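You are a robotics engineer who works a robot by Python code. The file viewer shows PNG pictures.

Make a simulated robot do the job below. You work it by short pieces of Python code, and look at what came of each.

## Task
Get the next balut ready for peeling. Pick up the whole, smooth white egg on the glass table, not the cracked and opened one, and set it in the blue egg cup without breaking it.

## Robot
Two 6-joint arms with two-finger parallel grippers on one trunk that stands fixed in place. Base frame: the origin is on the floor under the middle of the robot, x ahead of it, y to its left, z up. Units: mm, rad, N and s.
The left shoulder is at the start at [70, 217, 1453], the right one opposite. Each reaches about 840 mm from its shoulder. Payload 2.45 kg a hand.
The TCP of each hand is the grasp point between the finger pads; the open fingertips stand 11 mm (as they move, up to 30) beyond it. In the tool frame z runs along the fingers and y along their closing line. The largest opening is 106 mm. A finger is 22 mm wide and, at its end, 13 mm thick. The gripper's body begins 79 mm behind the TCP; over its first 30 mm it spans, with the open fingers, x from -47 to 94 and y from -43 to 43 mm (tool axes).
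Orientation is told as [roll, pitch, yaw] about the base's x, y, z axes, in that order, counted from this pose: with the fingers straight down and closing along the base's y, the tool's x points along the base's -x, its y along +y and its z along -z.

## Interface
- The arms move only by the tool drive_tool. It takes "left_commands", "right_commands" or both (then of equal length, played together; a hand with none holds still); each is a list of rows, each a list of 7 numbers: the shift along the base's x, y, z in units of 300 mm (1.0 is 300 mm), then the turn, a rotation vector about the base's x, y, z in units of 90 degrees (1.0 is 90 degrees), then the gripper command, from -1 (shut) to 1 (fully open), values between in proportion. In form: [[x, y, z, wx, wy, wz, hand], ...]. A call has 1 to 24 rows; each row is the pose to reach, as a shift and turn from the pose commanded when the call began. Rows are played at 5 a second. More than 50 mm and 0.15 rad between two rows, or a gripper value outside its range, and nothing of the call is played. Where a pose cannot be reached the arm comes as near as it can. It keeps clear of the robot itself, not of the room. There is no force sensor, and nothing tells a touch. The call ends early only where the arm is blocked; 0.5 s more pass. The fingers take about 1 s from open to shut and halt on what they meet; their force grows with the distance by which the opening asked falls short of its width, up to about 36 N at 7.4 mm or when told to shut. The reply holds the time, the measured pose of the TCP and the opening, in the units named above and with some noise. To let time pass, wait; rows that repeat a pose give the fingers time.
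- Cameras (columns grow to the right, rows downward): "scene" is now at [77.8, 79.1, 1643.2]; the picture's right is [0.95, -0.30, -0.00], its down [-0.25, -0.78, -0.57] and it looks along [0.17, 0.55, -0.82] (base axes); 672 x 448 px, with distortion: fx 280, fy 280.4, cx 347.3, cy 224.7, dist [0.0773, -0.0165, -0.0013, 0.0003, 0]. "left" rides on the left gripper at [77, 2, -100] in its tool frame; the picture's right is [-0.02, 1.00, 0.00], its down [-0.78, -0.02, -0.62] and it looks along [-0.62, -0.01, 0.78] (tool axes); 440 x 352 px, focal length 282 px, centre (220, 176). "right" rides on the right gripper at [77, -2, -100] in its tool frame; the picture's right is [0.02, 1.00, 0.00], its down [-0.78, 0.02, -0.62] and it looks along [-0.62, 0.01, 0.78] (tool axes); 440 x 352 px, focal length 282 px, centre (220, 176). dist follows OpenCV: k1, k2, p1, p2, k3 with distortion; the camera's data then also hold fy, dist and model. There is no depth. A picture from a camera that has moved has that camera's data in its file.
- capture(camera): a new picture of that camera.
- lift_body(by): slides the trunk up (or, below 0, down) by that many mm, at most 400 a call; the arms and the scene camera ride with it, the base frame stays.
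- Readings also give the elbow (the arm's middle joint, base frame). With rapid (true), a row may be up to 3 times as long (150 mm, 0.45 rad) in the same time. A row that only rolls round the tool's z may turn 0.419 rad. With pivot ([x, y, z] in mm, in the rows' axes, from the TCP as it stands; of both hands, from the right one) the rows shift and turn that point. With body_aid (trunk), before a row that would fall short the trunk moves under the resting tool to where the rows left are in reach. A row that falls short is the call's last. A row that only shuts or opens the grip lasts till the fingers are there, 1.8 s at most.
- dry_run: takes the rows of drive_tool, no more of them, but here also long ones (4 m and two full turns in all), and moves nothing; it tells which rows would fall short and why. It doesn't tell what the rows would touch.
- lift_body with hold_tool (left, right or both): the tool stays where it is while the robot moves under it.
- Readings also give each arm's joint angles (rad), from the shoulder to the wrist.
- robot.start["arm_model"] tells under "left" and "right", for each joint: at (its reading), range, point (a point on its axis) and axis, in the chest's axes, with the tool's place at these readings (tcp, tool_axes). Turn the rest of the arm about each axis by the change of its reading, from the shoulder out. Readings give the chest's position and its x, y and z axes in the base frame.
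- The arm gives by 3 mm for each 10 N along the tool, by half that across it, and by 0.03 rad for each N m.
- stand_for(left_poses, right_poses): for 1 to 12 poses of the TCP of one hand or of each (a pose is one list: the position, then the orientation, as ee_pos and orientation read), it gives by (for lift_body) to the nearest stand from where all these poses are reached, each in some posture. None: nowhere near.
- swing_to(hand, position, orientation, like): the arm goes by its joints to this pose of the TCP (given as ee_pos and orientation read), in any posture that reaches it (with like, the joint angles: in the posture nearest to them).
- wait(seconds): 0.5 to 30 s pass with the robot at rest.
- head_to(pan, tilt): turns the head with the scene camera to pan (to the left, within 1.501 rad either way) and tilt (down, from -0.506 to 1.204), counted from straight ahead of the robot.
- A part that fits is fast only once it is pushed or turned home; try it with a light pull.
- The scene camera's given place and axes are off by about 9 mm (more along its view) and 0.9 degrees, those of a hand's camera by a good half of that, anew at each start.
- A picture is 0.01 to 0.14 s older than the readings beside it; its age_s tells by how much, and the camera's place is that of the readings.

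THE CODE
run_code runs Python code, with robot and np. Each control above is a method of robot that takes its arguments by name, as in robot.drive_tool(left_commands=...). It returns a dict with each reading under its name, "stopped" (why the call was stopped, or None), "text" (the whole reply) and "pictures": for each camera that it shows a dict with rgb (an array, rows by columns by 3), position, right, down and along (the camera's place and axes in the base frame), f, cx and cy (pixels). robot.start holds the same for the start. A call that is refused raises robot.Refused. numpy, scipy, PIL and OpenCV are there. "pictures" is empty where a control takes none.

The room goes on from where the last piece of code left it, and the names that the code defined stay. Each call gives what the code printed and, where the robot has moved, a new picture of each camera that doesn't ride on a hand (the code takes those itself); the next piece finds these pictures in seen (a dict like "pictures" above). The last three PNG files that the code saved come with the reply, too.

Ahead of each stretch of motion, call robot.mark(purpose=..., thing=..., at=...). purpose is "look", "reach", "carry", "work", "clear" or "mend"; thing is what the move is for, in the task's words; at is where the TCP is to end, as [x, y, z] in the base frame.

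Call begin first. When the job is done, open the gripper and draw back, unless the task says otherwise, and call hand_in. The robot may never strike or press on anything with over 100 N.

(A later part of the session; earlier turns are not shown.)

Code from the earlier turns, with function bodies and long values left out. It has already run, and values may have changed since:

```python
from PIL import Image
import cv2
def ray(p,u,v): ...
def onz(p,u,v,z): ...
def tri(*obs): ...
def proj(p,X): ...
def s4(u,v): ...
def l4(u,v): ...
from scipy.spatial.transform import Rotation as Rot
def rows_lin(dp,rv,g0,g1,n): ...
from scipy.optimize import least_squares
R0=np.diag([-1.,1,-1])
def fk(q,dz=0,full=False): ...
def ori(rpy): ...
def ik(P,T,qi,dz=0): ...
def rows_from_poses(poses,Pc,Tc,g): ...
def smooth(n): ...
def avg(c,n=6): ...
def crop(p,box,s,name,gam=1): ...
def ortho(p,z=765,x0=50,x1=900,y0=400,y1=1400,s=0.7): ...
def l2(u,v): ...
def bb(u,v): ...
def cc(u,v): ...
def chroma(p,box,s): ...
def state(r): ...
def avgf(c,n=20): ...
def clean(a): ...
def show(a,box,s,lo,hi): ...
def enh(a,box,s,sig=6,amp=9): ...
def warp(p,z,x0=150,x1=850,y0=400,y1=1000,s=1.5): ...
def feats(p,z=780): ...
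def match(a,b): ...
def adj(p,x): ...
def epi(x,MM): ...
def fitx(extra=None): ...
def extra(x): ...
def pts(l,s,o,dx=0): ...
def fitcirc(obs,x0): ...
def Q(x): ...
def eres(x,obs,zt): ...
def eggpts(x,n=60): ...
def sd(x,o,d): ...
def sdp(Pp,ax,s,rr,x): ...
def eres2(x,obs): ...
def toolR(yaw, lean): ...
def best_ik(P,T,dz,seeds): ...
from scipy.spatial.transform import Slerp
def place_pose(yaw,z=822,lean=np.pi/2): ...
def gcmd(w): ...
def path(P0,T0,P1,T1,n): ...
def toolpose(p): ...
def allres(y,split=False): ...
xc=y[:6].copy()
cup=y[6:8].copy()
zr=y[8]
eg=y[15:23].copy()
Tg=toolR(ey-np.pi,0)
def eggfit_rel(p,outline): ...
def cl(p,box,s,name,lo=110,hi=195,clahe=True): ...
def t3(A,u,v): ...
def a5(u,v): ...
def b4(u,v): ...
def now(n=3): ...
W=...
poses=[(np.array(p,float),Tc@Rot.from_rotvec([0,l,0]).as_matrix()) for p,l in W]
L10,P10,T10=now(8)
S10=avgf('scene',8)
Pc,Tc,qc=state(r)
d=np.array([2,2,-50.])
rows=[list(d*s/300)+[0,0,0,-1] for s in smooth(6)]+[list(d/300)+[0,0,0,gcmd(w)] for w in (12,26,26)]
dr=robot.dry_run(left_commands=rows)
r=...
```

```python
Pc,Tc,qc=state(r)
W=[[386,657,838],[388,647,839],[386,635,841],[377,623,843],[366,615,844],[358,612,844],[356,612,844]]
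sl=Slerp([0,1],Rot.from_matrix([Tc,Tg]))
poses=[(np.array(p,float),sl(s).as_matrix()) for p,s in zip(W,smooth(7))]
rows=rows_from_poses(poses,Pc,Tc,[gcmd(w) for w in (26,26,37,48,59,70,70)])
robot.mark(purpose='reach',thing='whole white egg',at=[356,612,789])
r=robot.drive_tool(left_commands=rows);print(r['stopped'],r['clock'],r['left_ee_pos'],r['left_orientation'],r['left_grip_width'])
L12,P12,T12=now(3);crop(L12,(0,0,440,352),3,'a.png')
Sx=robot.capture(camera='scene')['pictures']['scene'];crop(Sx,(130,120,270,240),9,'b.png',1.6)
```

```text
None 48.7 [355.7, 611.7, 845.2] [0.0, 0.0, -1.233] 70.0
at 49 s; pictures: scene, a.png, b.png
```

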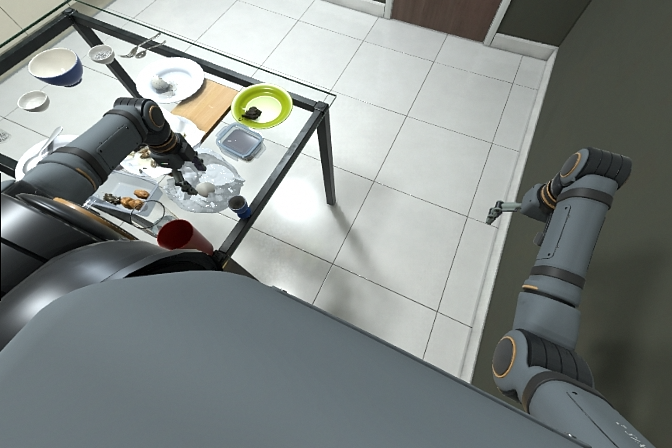

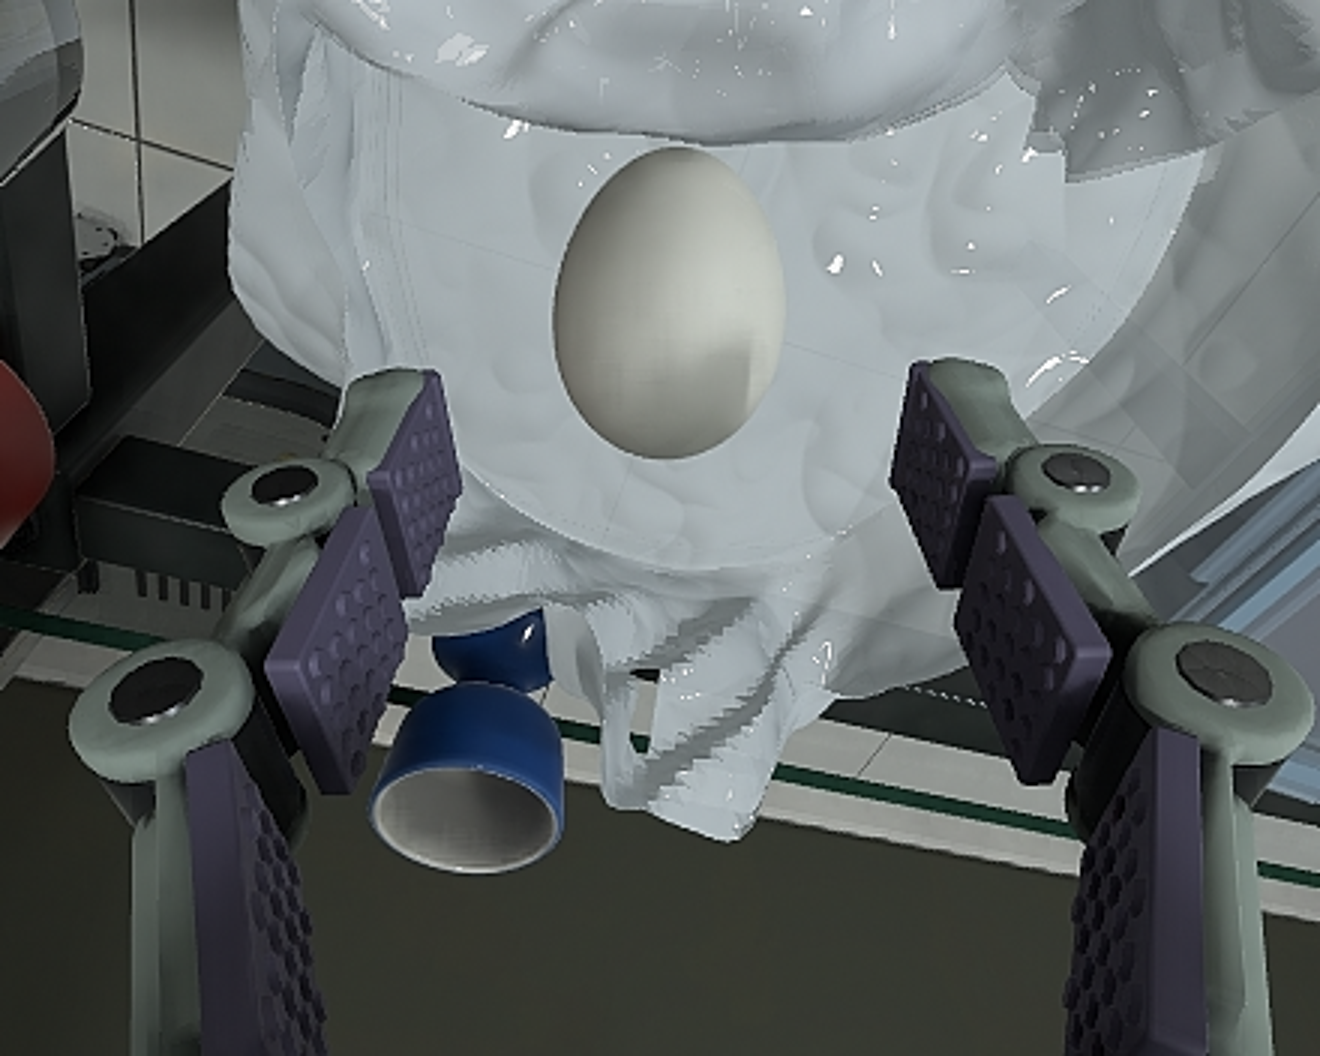

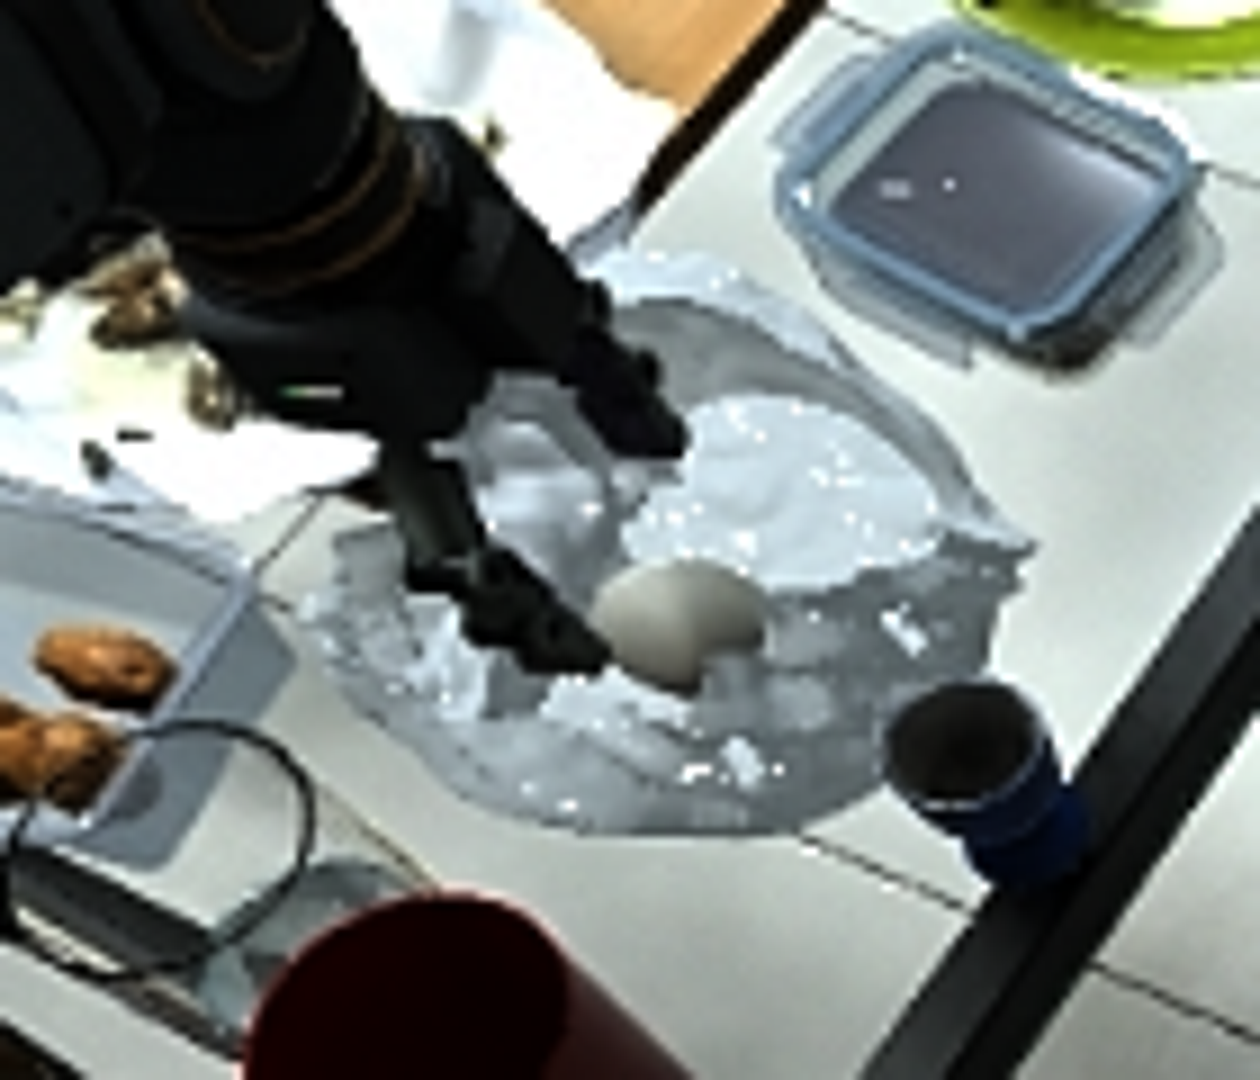

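```python
def eggcontour(p,seed,th=-3.5,n=48):
    f=p['f32'];c=cv2.resize(cv2.GaussianBlur(f[...,0]-f[...,2],(0,0),.6),None,fx=4,fy=4,interpolation=cv2.INTER_CUBIC)
    m=(c>th).astype(np.uint8);m=cv2.morphologyEx(m,cv2.MORPH_OPEN,np.ones((9,9),np.uint8))
    _,lab=cv2.connectedComponents(m);m=(lab==lab[int(seed[1]*4),int(seed[0]*4)]).astype(np.uint8)
    ct=max(cv2.findContours(m,cv2.RETR_EXTERNAL,cv2.CHAIN_APPROX_NONE)[0],key=len)[:,0]
    return (ct[np.linspace(0,len(ct)-1,n+1).astype(int)[:-1]]+.5)/4-.5
ol=eggcontour(L12,(223,100));A12=adj(L12,xc)
im=cv2.resize(L12['rgb'][35:165,170:280],None,fx=8,fy=8,interpolation=cv2.INTER_CUBIC)
for u,v in ol: cv2.circle(im,(int((u-170+.5)*8),int((v-35+.5)*8)),2,(255,0,0),-1)
Image.fromarray(im).save('a.png')
def f(x): return np.r_[[sd(x,*ray(A12,u,v)) for u,v in ol],(x[3]-30.8)/.5,(x[4]-23.1)/.3,(x[6]+.08)/.1]
s=least_squares(f,np.r_[356,612,774,eg[3:]],x_scale=[1,1,1,1,1,.05,.05,.05]);eg2=s.x;print(eg2.round(2),np.std(s.fun))
print('in tool',(T12.T@(eg2[:3]-P12)).round(1),P12)
for a in np.linspace(0,6.28,5)[:4]: print(proj(A12,[cup[0]+23.1*np.cos(a),cup[1]+23.1*np.sin(a),zr])*3+1.5)
```

```text
[355.62 610.46 772.42  30.78  23.11   1.81  -0.08   0.1 ] 0.052734484918709454
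in tool [-1.6 -0.5 71.4] [355.52349375 611.95480373 843.79582108]
[560.60460675 838.29882566]
[490.20766619 770.37003576]
[379.32278105 806.69531041]
[455.75053648 869.11928182]
at 49 s; pictures: a.png
```

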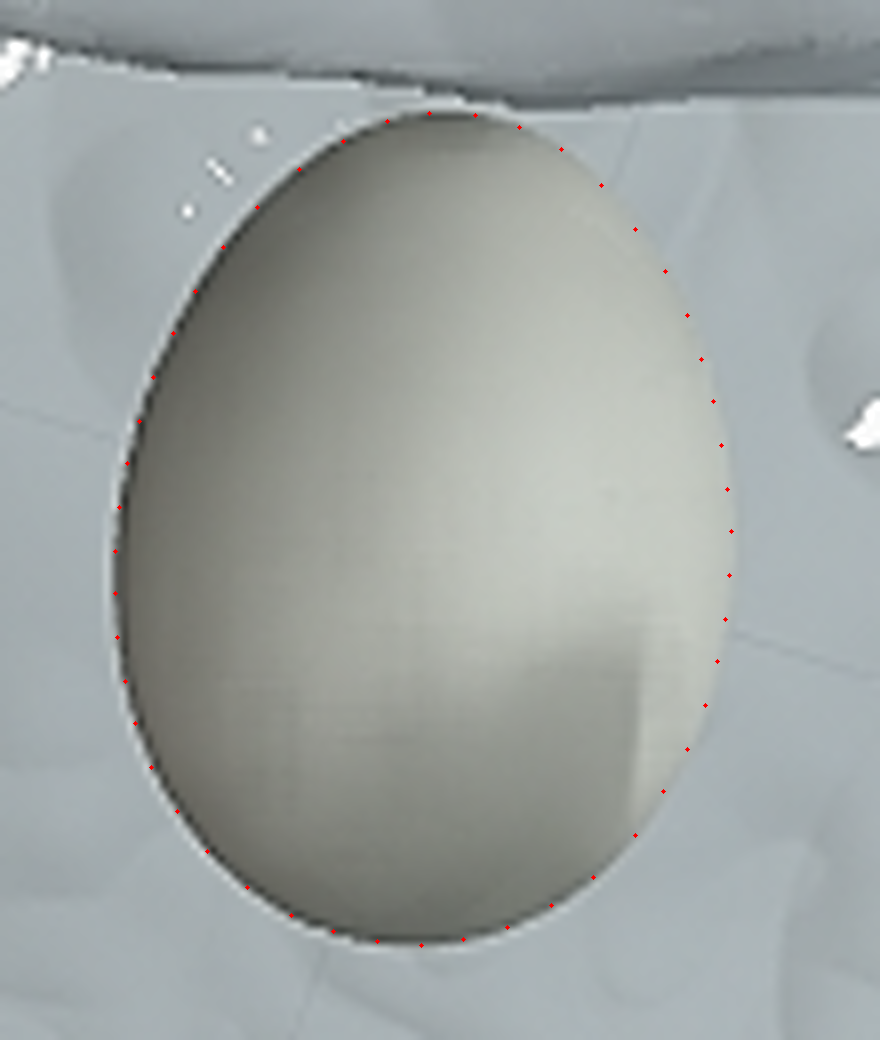

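```python
ey=1.81;e_=np.array([np.cos(ey),np.sin(ey),0]);c_=np.array([e_[1],-e_[0],0])
Tg=toolR(ey-np.pi,0);Pg=eg2[:3]+2*e_+[0,0,15.5]
Pc,Tc,qc=state(r)
poses=path(P12,Tc,Pg,Tg,7)
poses=poses+[poses[-1]]*6
rows=rows_from_poses(poses,P12,Tc,[gcmd(w) for w in (70,70,70,70,66,62,62,56,52,48,44.5,44.5,44.5)])
robot.mark(purpose='reach',thing='whole white egg',at=Pg.round().tolist())
r=robot.drive_tool(left_commands=rows);print(r['stopped'],r['clock'],r['left_ee_pos'],r['left_orientation'],r['left_grip_width'])
L13,P13,T13=now(3);crop(L13,(0,0,440,352),3,'a.png')
```

```text
None 53.0 [353.9, 614.0, 789.2] [-0.002, 0.001, -1.332] 46.5
at 53 s; pictures: scene, a.png
```

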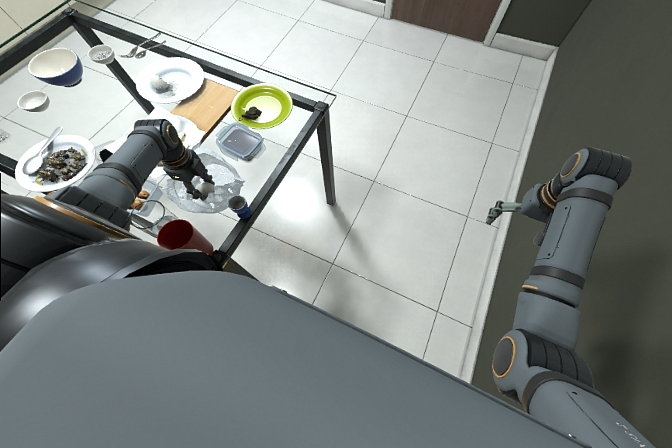

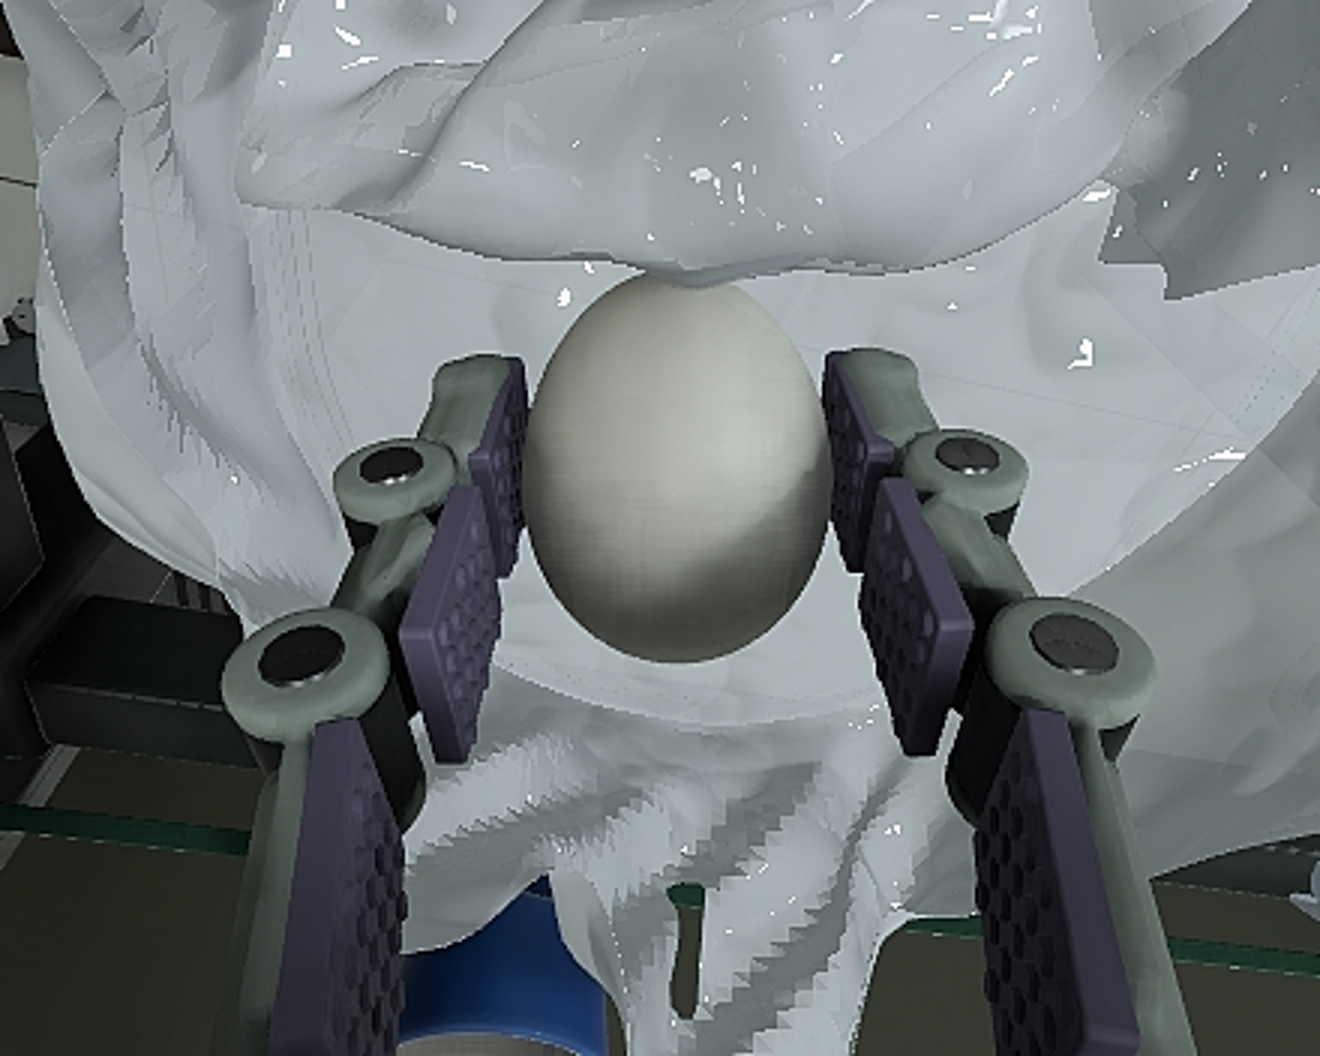

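```python
G=gcmd(44.5)
wp=[(-1,3),(-4,9),(-8,20),(-11,36),(-13,54),(-14,70),(-15,80)]
rows=[list((a*e_+[0,0,z])/300)+[0,0,0,G] for a,z in wp]
robot.mark(purpose='carry',thing='whole white egg',at=[346,466,826])
r=robot.drive_tool(left_commands=rows);print(r['stopped'],r['clock'],r['left_ee_pos'],r['left_orientation'],r['left_grip_width'])
L14,P14,T14=now(3);crop(L14,(0,0,440,352),3,'a.png')
def inhand(p,ol):
    A=adj(p,xc);P,T=toolpose(p)
    B=dict(A)
    Rt=R0@T.T  # tool frame drawn upright
    B['position']=Rt@(A['position']-P)
    for k in ('right','down','along'): B[k]=Rt@A[k]
    f=lambda x: np.r_[[sd(x,*ray(B,u,v)) for u,v in ol],(x[3]-30.8)/.5,(x[4]-23.2)/.15,(x[6]+.08)/.15,(x[7]-.1)/.02]
    s=least_squares(f,[2,0,-15,30.8,23.2,np.pi,-.08,.1],x_scale=[1,1,1,1,1,.05,.05,.05],loss='soft_l1',f_scale=.3)
    return R0@s.x[:3],R0@eggpts(s.x)[0],s.x.round(2),np.std(s.fun).round(2)
ol=[q for q in eggcontour(L14,(226,155)) if abs(q[0]-226)<45 and 85<q[1]<225]
print(len(ol),inhand(L14,ol))
```

```text
None 54.9 [359.5, 599.4, 870.1] [-0.002, 0.003, -1.332] 46.5
31 (array([-3.21418763, -0.08033775, 16.51984511]), array([ 0.99661921, -0.01507069,  0.08076524]), array([  3.21,  -0.08, -16.52,  30.83,  23.2 ,   3.16,  -0.08,   0.1 ]), np.float64(0.13))
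at 55 s; pictures: scene, a.png
```

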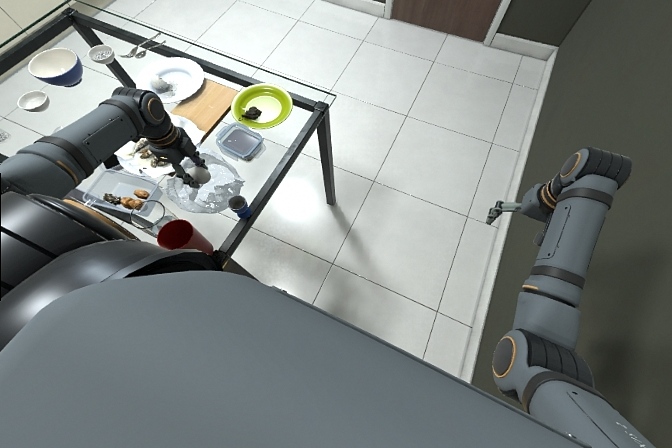

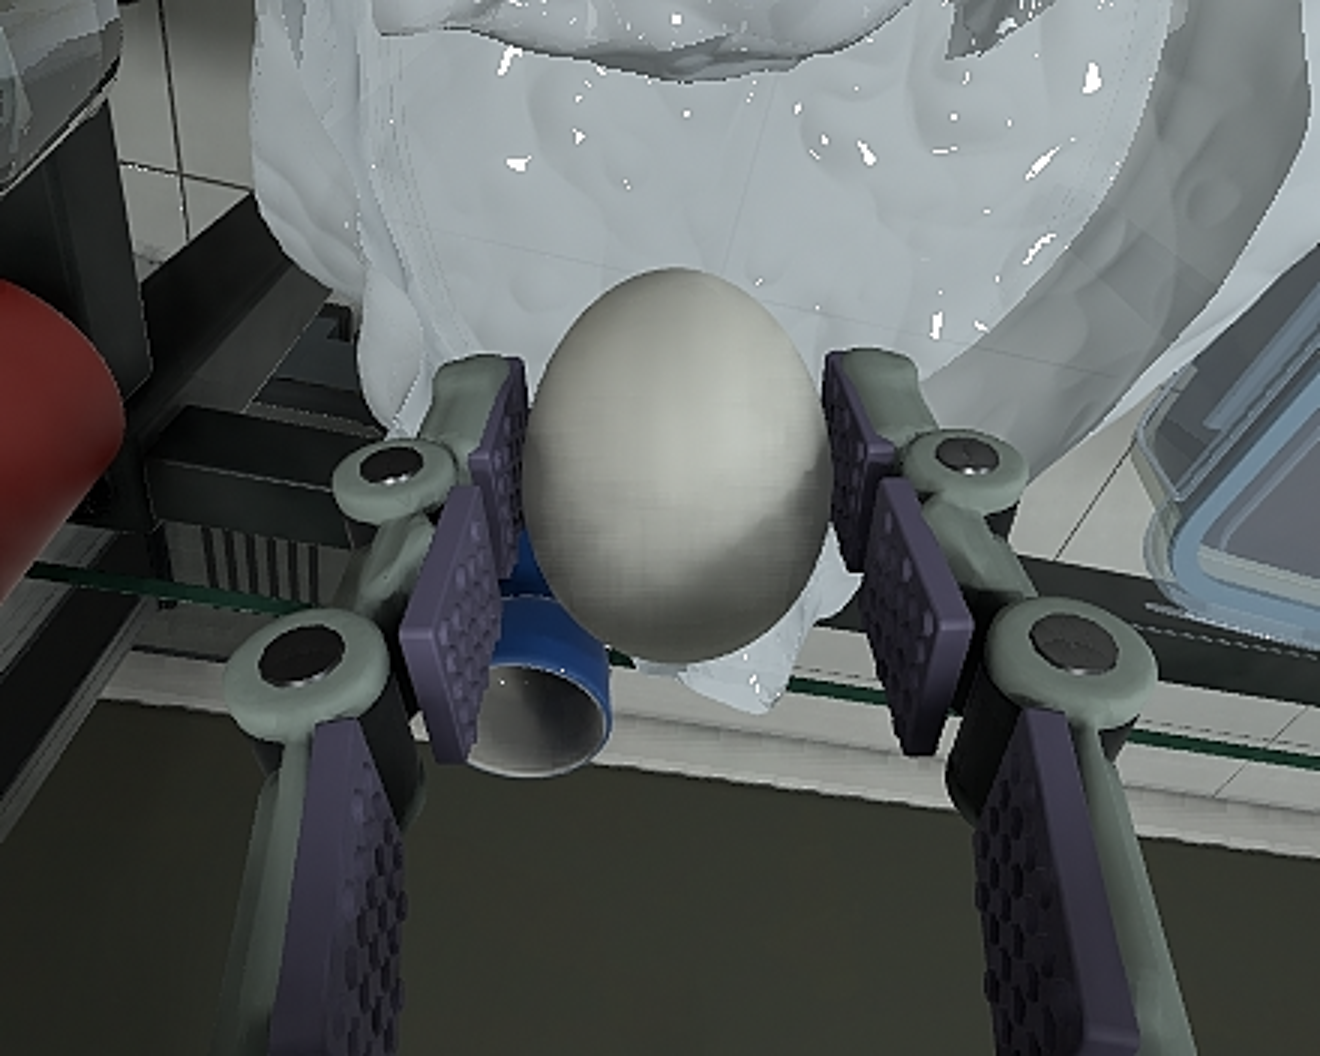

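```python
Pc,Tc,qc=state(r)
et=np.array([-3.2,-0.1,16.5])
Tp=toolR(-1.7,np.pi/2)
Phov=np.r_[cup,852.]-Tp@et
n=18;poses=[]
for (P,T),s in zip(path(P14,Tc,Phov,Tp,n),smooth(n)):
    poses.append((P+[0,0,22*np.sin(np.pi*s**1.5)],T))
for P,T in poses[::2]: print(P.round(),'egg',(P+T@et).round(),'body low',(P+T@[-47,0,-79]).round())
rows=rows_from_poses(poses,P14,Tc,G)
dr=robot.dry_run(left_commands=rows);print(dr['text'])
```

```text
[360. 599. 868.] egg [361. 596. 851.] body low [371. 552. 946.]
[359. 590. 868.] egg [359. 589. 852.] body low [370. 535. 941.]
[357. 575. 871.] egg [358. 577. 854.] body low [367. 507. 933.]
[355. 555. 876.] egg [355. 560. 860.] body low [362. 475. 921.]
[352. 533. 881.] egg [353. 542. 867.] body low [355. 444. 904.]
[350. 510. 881.] egg [350. 523. 870.] body low [349. 419. 880.]
[347. 490. 874.] egg [349. 505. 866.] body low [342. 401. 852.]
[346. 475. 864.] egg [347. 491. 858.] body low [337. 392. 826.]
[345. 466. 856.] egg [346. 483. 853.] body low [335. 387. 810.]
every row is in reach
at 55 s; pictures: scene
```

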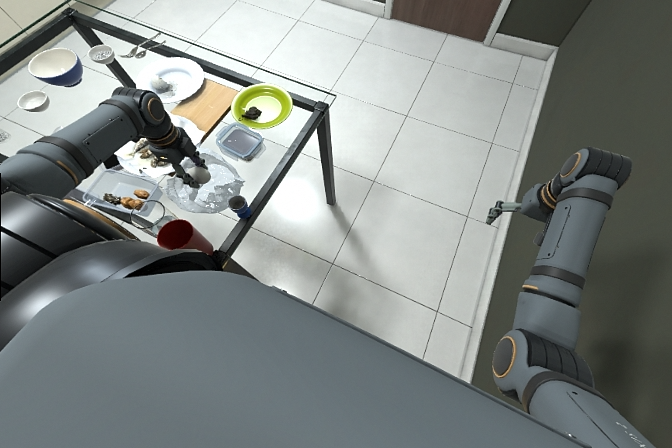

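```python
r=robot.drive_tool(left_commands=rows);print(r['stopped'],r['clock'],r['left_ee_pos'],r['left_orientation'],r['left_grip_width'],r['left_joint angles'])
L15,P15,T15=now(3);A15=adj(L15,xc);print(P15,Phov,(T15@Tp.T).round(3))
im=cv2.resize(L15['rgb'],None,fx=3,fy=3,interpolation=cv2.INTER_CUBIC)
for a in np.linspace(0,6.28,25):
    for rr,z in ((23.1,zr),(20.8,751.3)):
        u,v=proj(A15,[cup[0]+rr*np.cos(a),cup[1]+rr*np.sin(a),z])*3+1.5;cv2.circle(im,(int(u),int(v)),2,(255,0,0),-1)
Image.fromarray(im).save('a.png')
Sx=robot.capture(camera='scene')['pictures']['scene'];crop(Sx,(150,130,300,250),8,'b.png',1.3)
```

```text
None 59.4 [343.5, 462.9, 858.6] [0.519, 1.568, -1.181] 46.5 [-0.182, 0.072, 0.0, 1.248, -1.564, -1.435, -1.058]
[343.72597435 462.52230371 856.14963857] [344.36982444 464.9717135  855.2       ] [[ 1.    -0.    -0.003]
 [ 0.     1.     0.002]
 [ 0.003 -0.002  1.   ]]
at 59 s; pictures: scene, a.png, b.png
```

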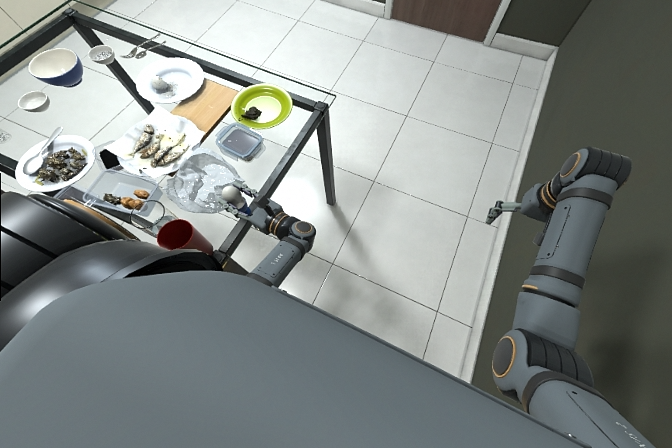

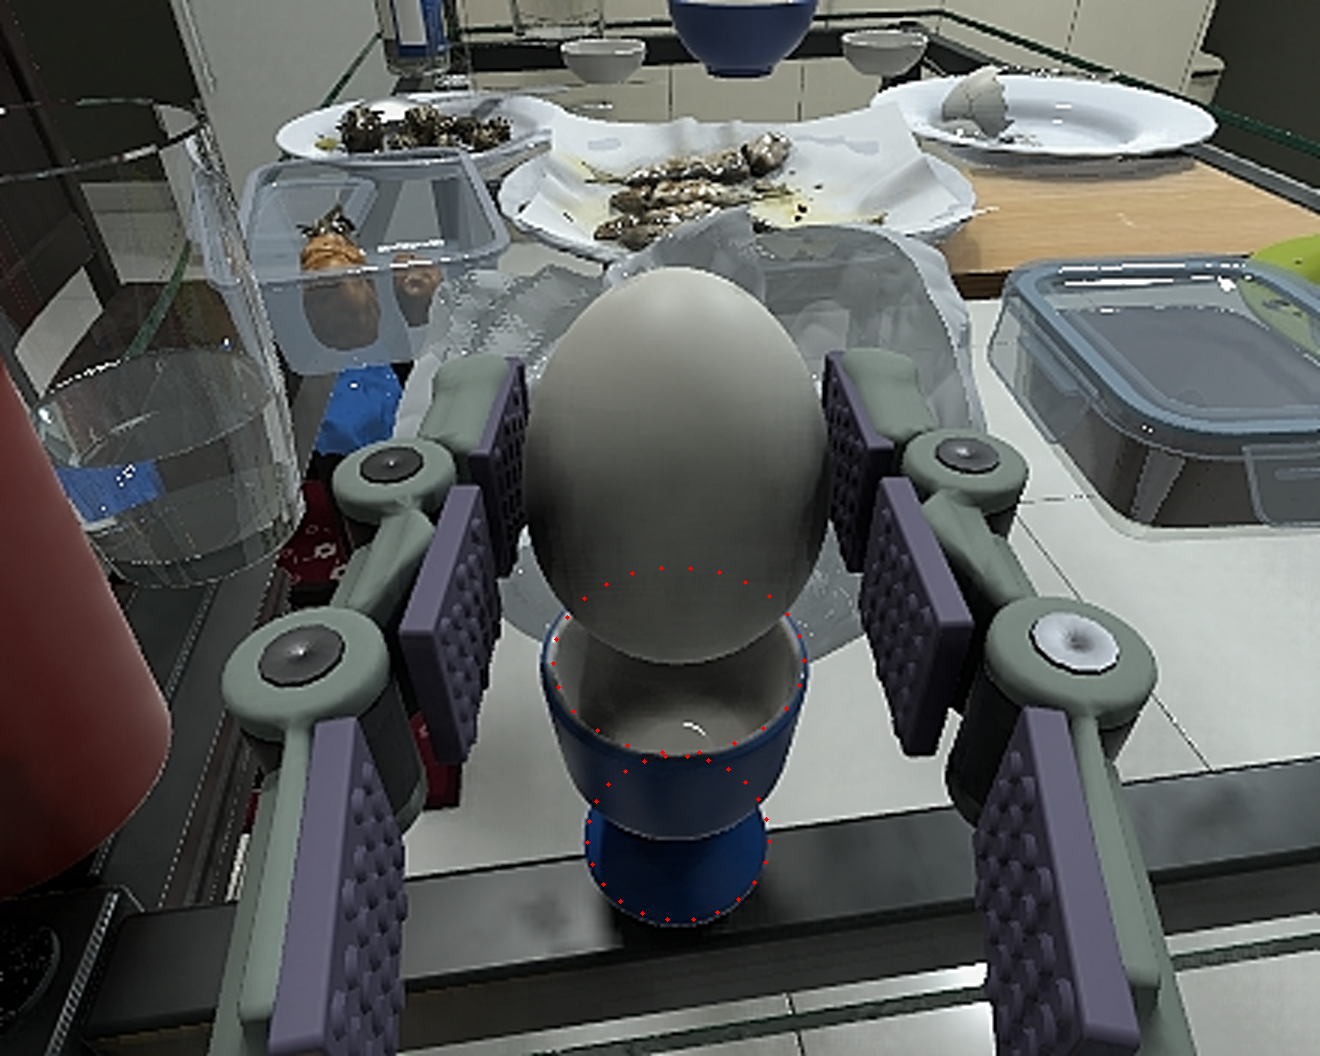

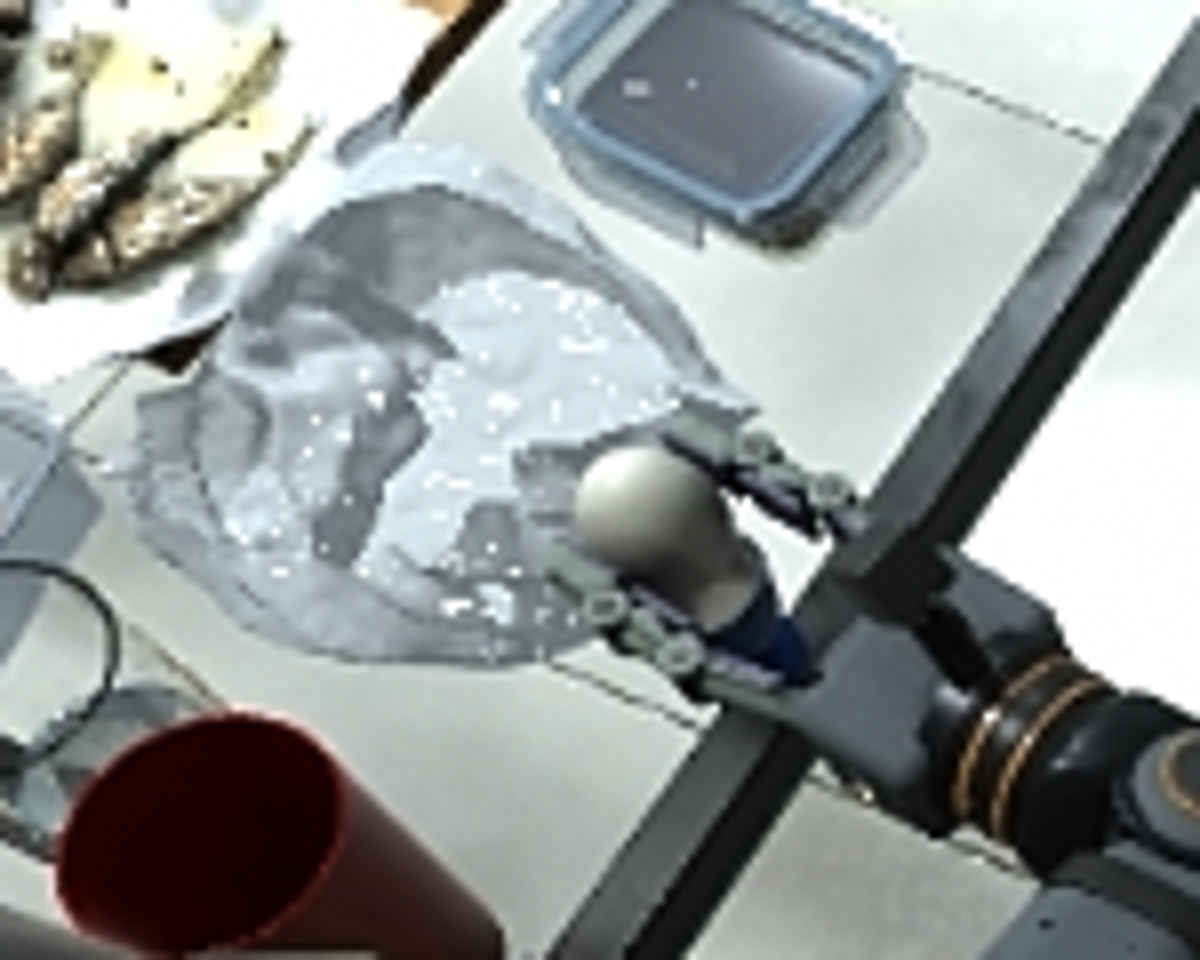

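```python
L15,P15,T15=now(8);A15=adj(L15,xc)
im=cv2.resize(L15['rgb'][195:315,172:280],None,fx=10,fy=10,interpolation=cv2.INTER_CUBIC)
im=((im/255.)**.55*255).astype(np.uint8)
for a in np.linspace(0,6.28,25):
    for rr,z in ((23.1,zr),(20.8,751.3)):
        u,v=(proj(A15,[cup[0]+rr*np.cos(a),cup[1]+rr*np.sin(a),z])-[172,195]+.5)*10;cv2.circle(im,(int(u),int(v)),2,(255,0,0),-1)
Image.fromarray(im).save('a.png');print(P15,'egg',P15+T15@et)
```

```text
[343.72597435 462.52230371 856.14963857] egg [345.7609994  478.89356081 852.92620425]
at 59 s; pictures: a.png
```

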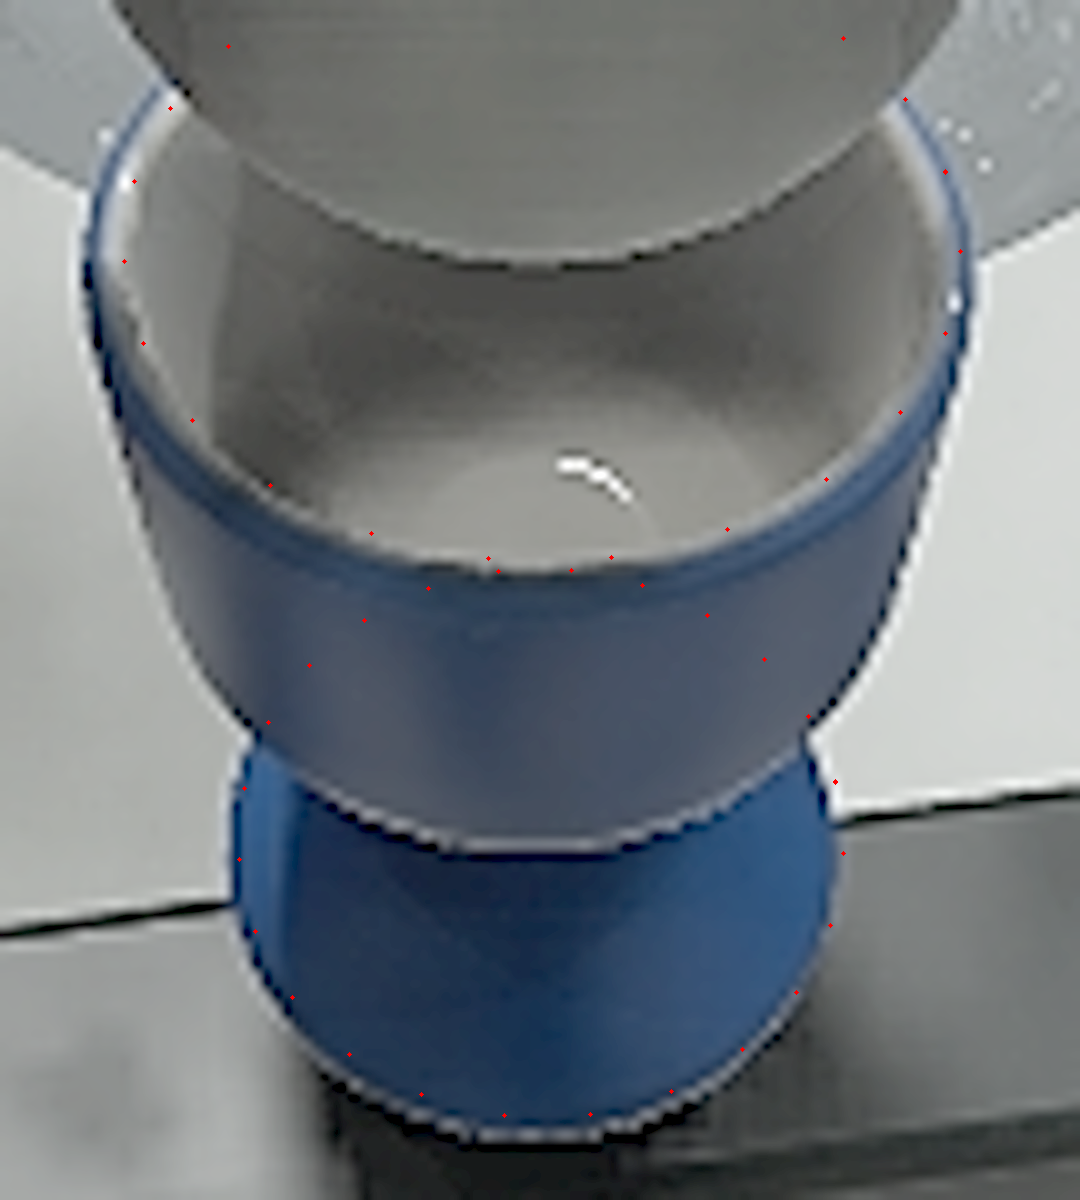

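```python
d=np.array([0.0,1.5,-29.4])
rows=[list(np.r_[d[:2]*min(1,2*s),d[2]*s]/300)+[0,0,0,G] for s in (.1,.3,.52,.7,.83,.92,.97,1)]
robot.mark(purpose='carry',thing='whole white egg',at=(P15+d).round().tolist())
r=robot.drive_tool(left_commands=rows);print(r['stopped'],r['clock'],r['left_ee_pos'],r['left_orientation'],r['left_grip_width'])
L16,P16,T16=now(4);A16=adj(L16,xc);print(P16,'egg',P16+T16@et)
im=cv2.resize(L16['rgb'][70:300,120:330],None,fx=5,fy=5,interpolation=cv2.INTER_CUBIC)
im=((im/255.)**.6*255).astype(np.uint8)
for a in np.linspace(0,6.28,25):
    for rr,z in ((23.1,zr),(20.8,751.3)):
        u,v=(proj(A16,[345.7+rr*np.cos(a),479.9+rr*np.sin(a),z])-[120,70]+.5)*5;cv2.circle(im,(int(u),int(v)),2,(255,0,0),-1)
for u,v in ol: cv2.circle(im,(int((u-120+.5)*5),int((v-70+.5)*5)),2,(0,255,0),-1)
Image.fromarray(im).save('a.png')
```

```text
None 61.3 [341.3, 465.4, 828.9] [2.769, 1.569, 1.07] 46.5
[342.91308108 464.13260577 828.63090022] egg [344.93777524 480.51140775 825.4534832 ]
at 61 s; pictures: scene, a.png
```

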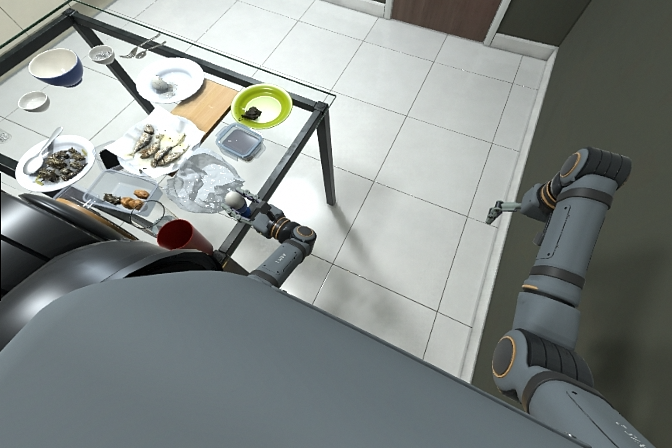

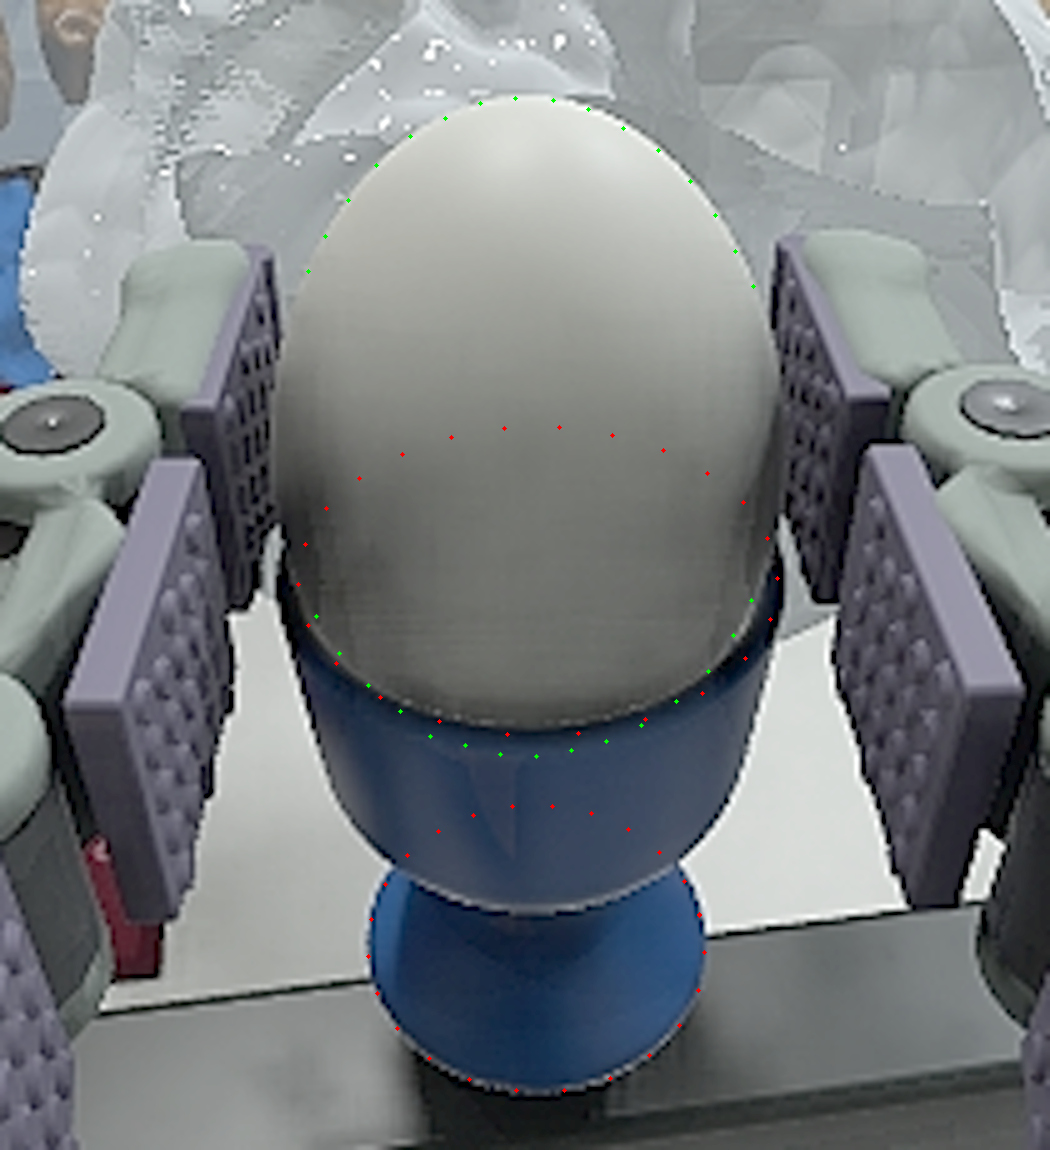

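```python
d=np.array([0,0,-1.5])/300
robot.mark(purpose='clear',thing='whole white egg',at=(P16+[0,0,-1.5]).round().tolist())
rows=[list(d)+[0,0,0,gcmd(w)] for w in (44.5,44.5,49,57,68)]
r=robot.drive_tool(left_commands=rows);print(r['stopped'],r['clock'],r['left_ee_pos'],r['left_orientation'],r['left_grip_width'])
L17,P17,T17=now(3)
im=cv2.resize(L17['rgb'][70:300,120:330],None,fx=5,fy=5,interpolation=cv2.INTER_CUBIC)
im=((im/255.)**.6*255).astype(np.uint8)
for u,v in ol: cv2.circle(im,(int((u-120+.5)*5),int((v-70+.5)*5)),2,(0,255,0),-1)
Image.fromarray(im).save('a.png')
S17=avgf('scene',6)
def cs(p): 
    return cv2.resize(p['rgb'][135:225,150:260],None,fx=11,fy=11,interpolation=cv2.INTER_CUBIC)
Image.fromarray(((cs(S17)/255.)**1.8*255).astype(np.uint8)).save('b.png')
```

```text
None 62.6 [341.2, 464.3, 824.6] [-0.376, 1.562, -2.075] 67.8
at 63 s; pictures: scene, a.png, b.png
```

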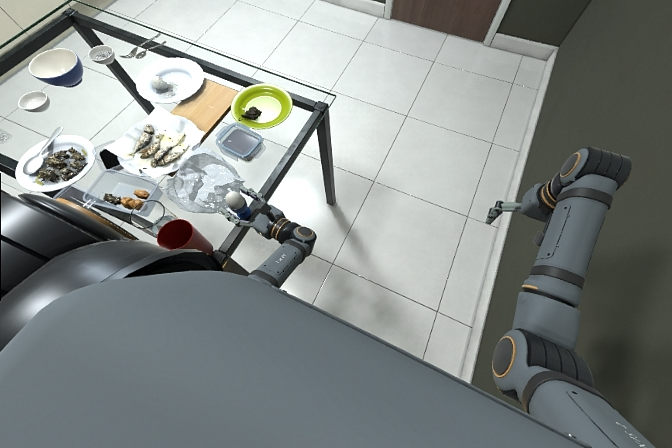

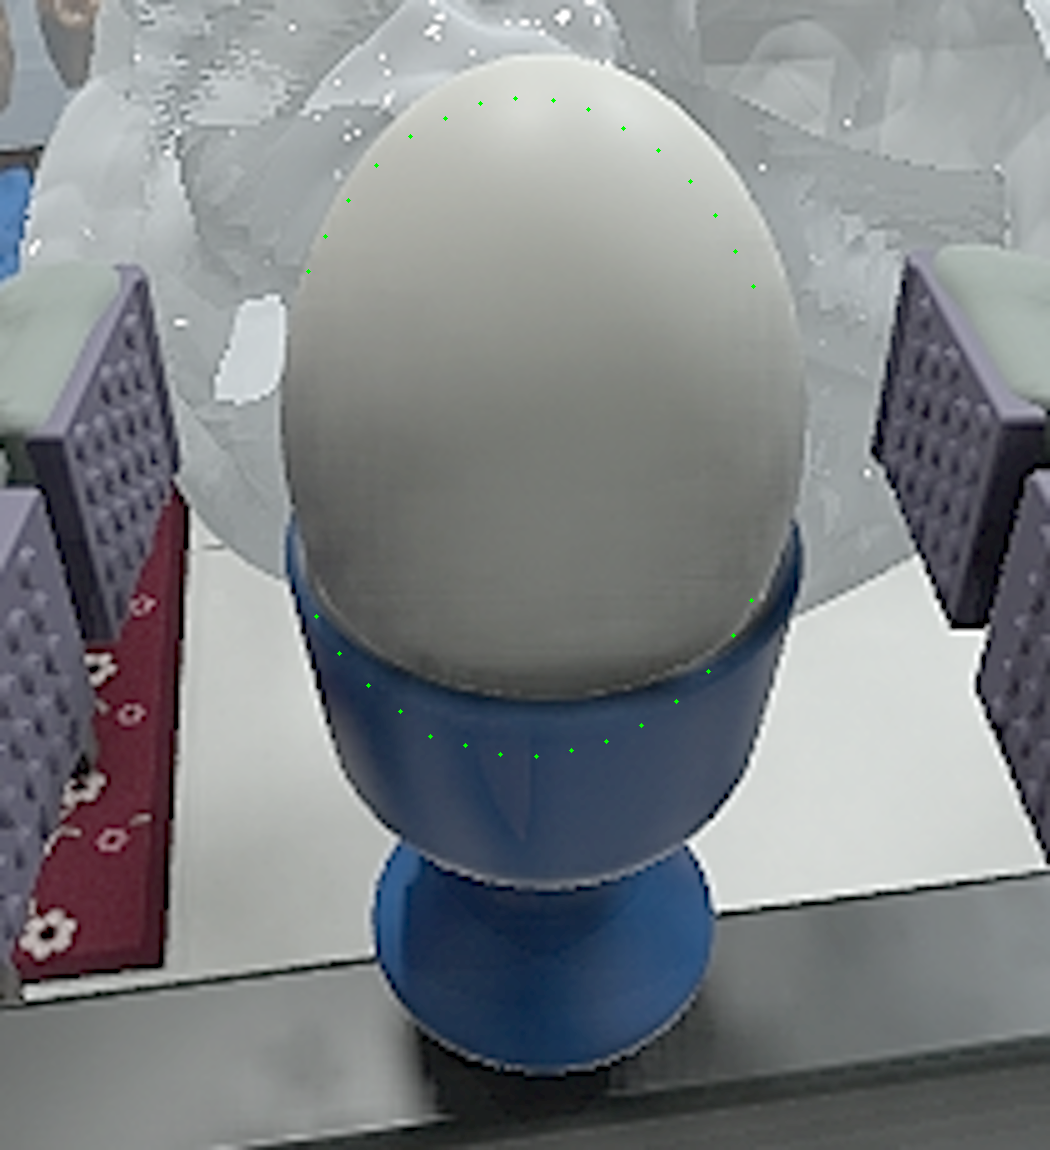

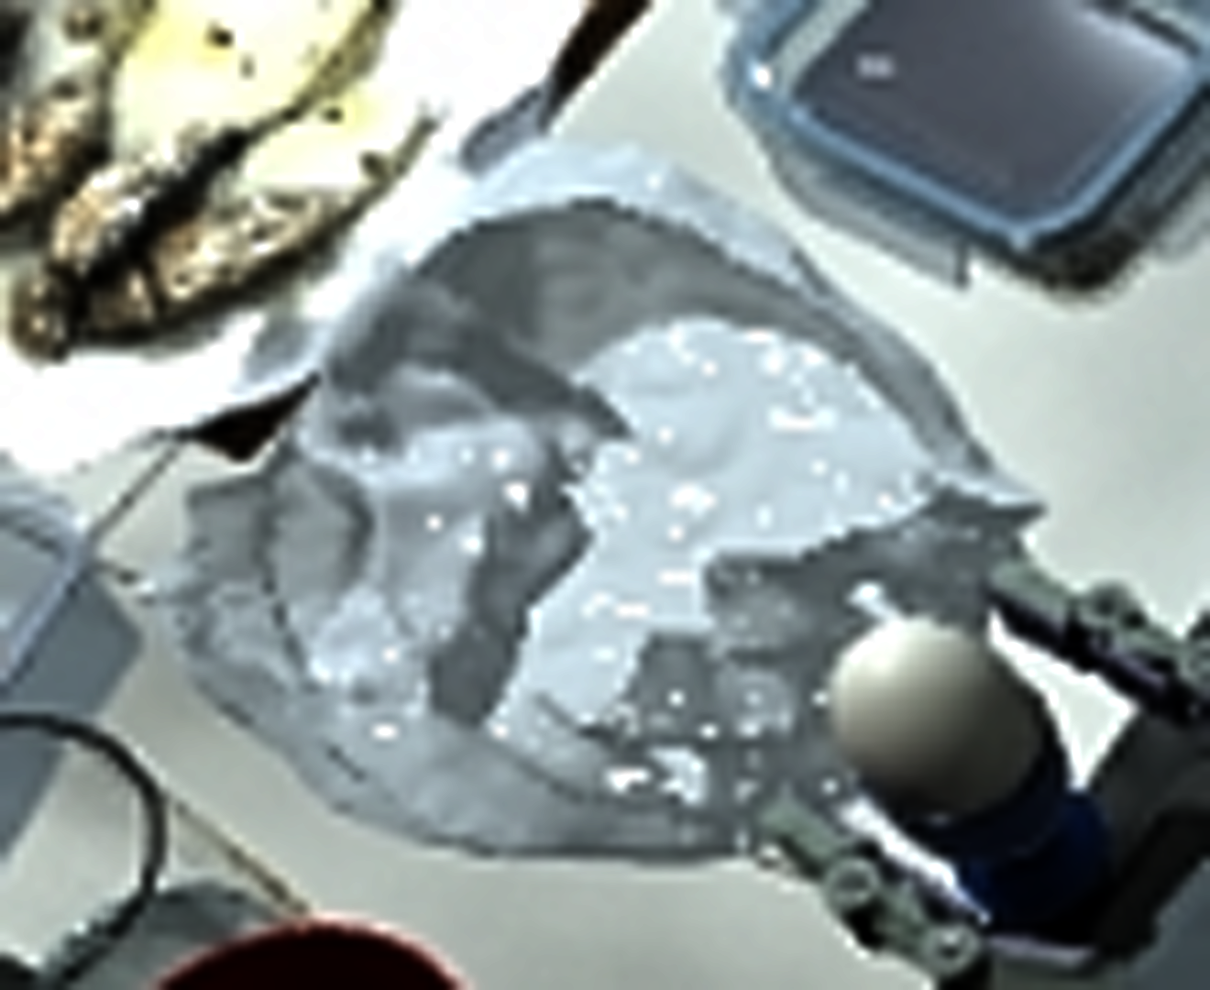

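```python
bk=-Tp[:,2]
wp=[(4,1),(14,4),(28,12),(42,28),(52,52),(57,80),(59,103),(60,115)]
rows=[list((a*bk+[0,0,z])/300)+[0,0,0,gcmd(w)] for (a,z),w in zip(wp,(68,68,68,76,86,96,106,106))]
dr=robot.dry_run(left_commands=rows);print(dr['text'])
if 'every row is in reach' in dr['text']:
    robot.mark(purpose='clear',thing='whole white egg',at=(P17+60*bk+[0,0,115]).round().tolist())
    r=robot.drive_tool(left_commands=rows);print(r['stopped'],r['clock'],r['left_ee_pos'],r['left_orientation'],r['left_grip_width'])
    L18,P18,T18=now(10);crop(L18,(0,0,440,352),3,'a.png')
    S18=avgf('scene',6);Image.fromarray(((cs(S18)/255.)**1.8*255).astype(np.uint8)).save('b.png')
```

```text
every row is in reach
None 64.7 [336.2, 406.9, 940.0] [-1.151, 1.569, -2.85] 105.7
at 65 s; pictures: scene, a.png, b.png
```

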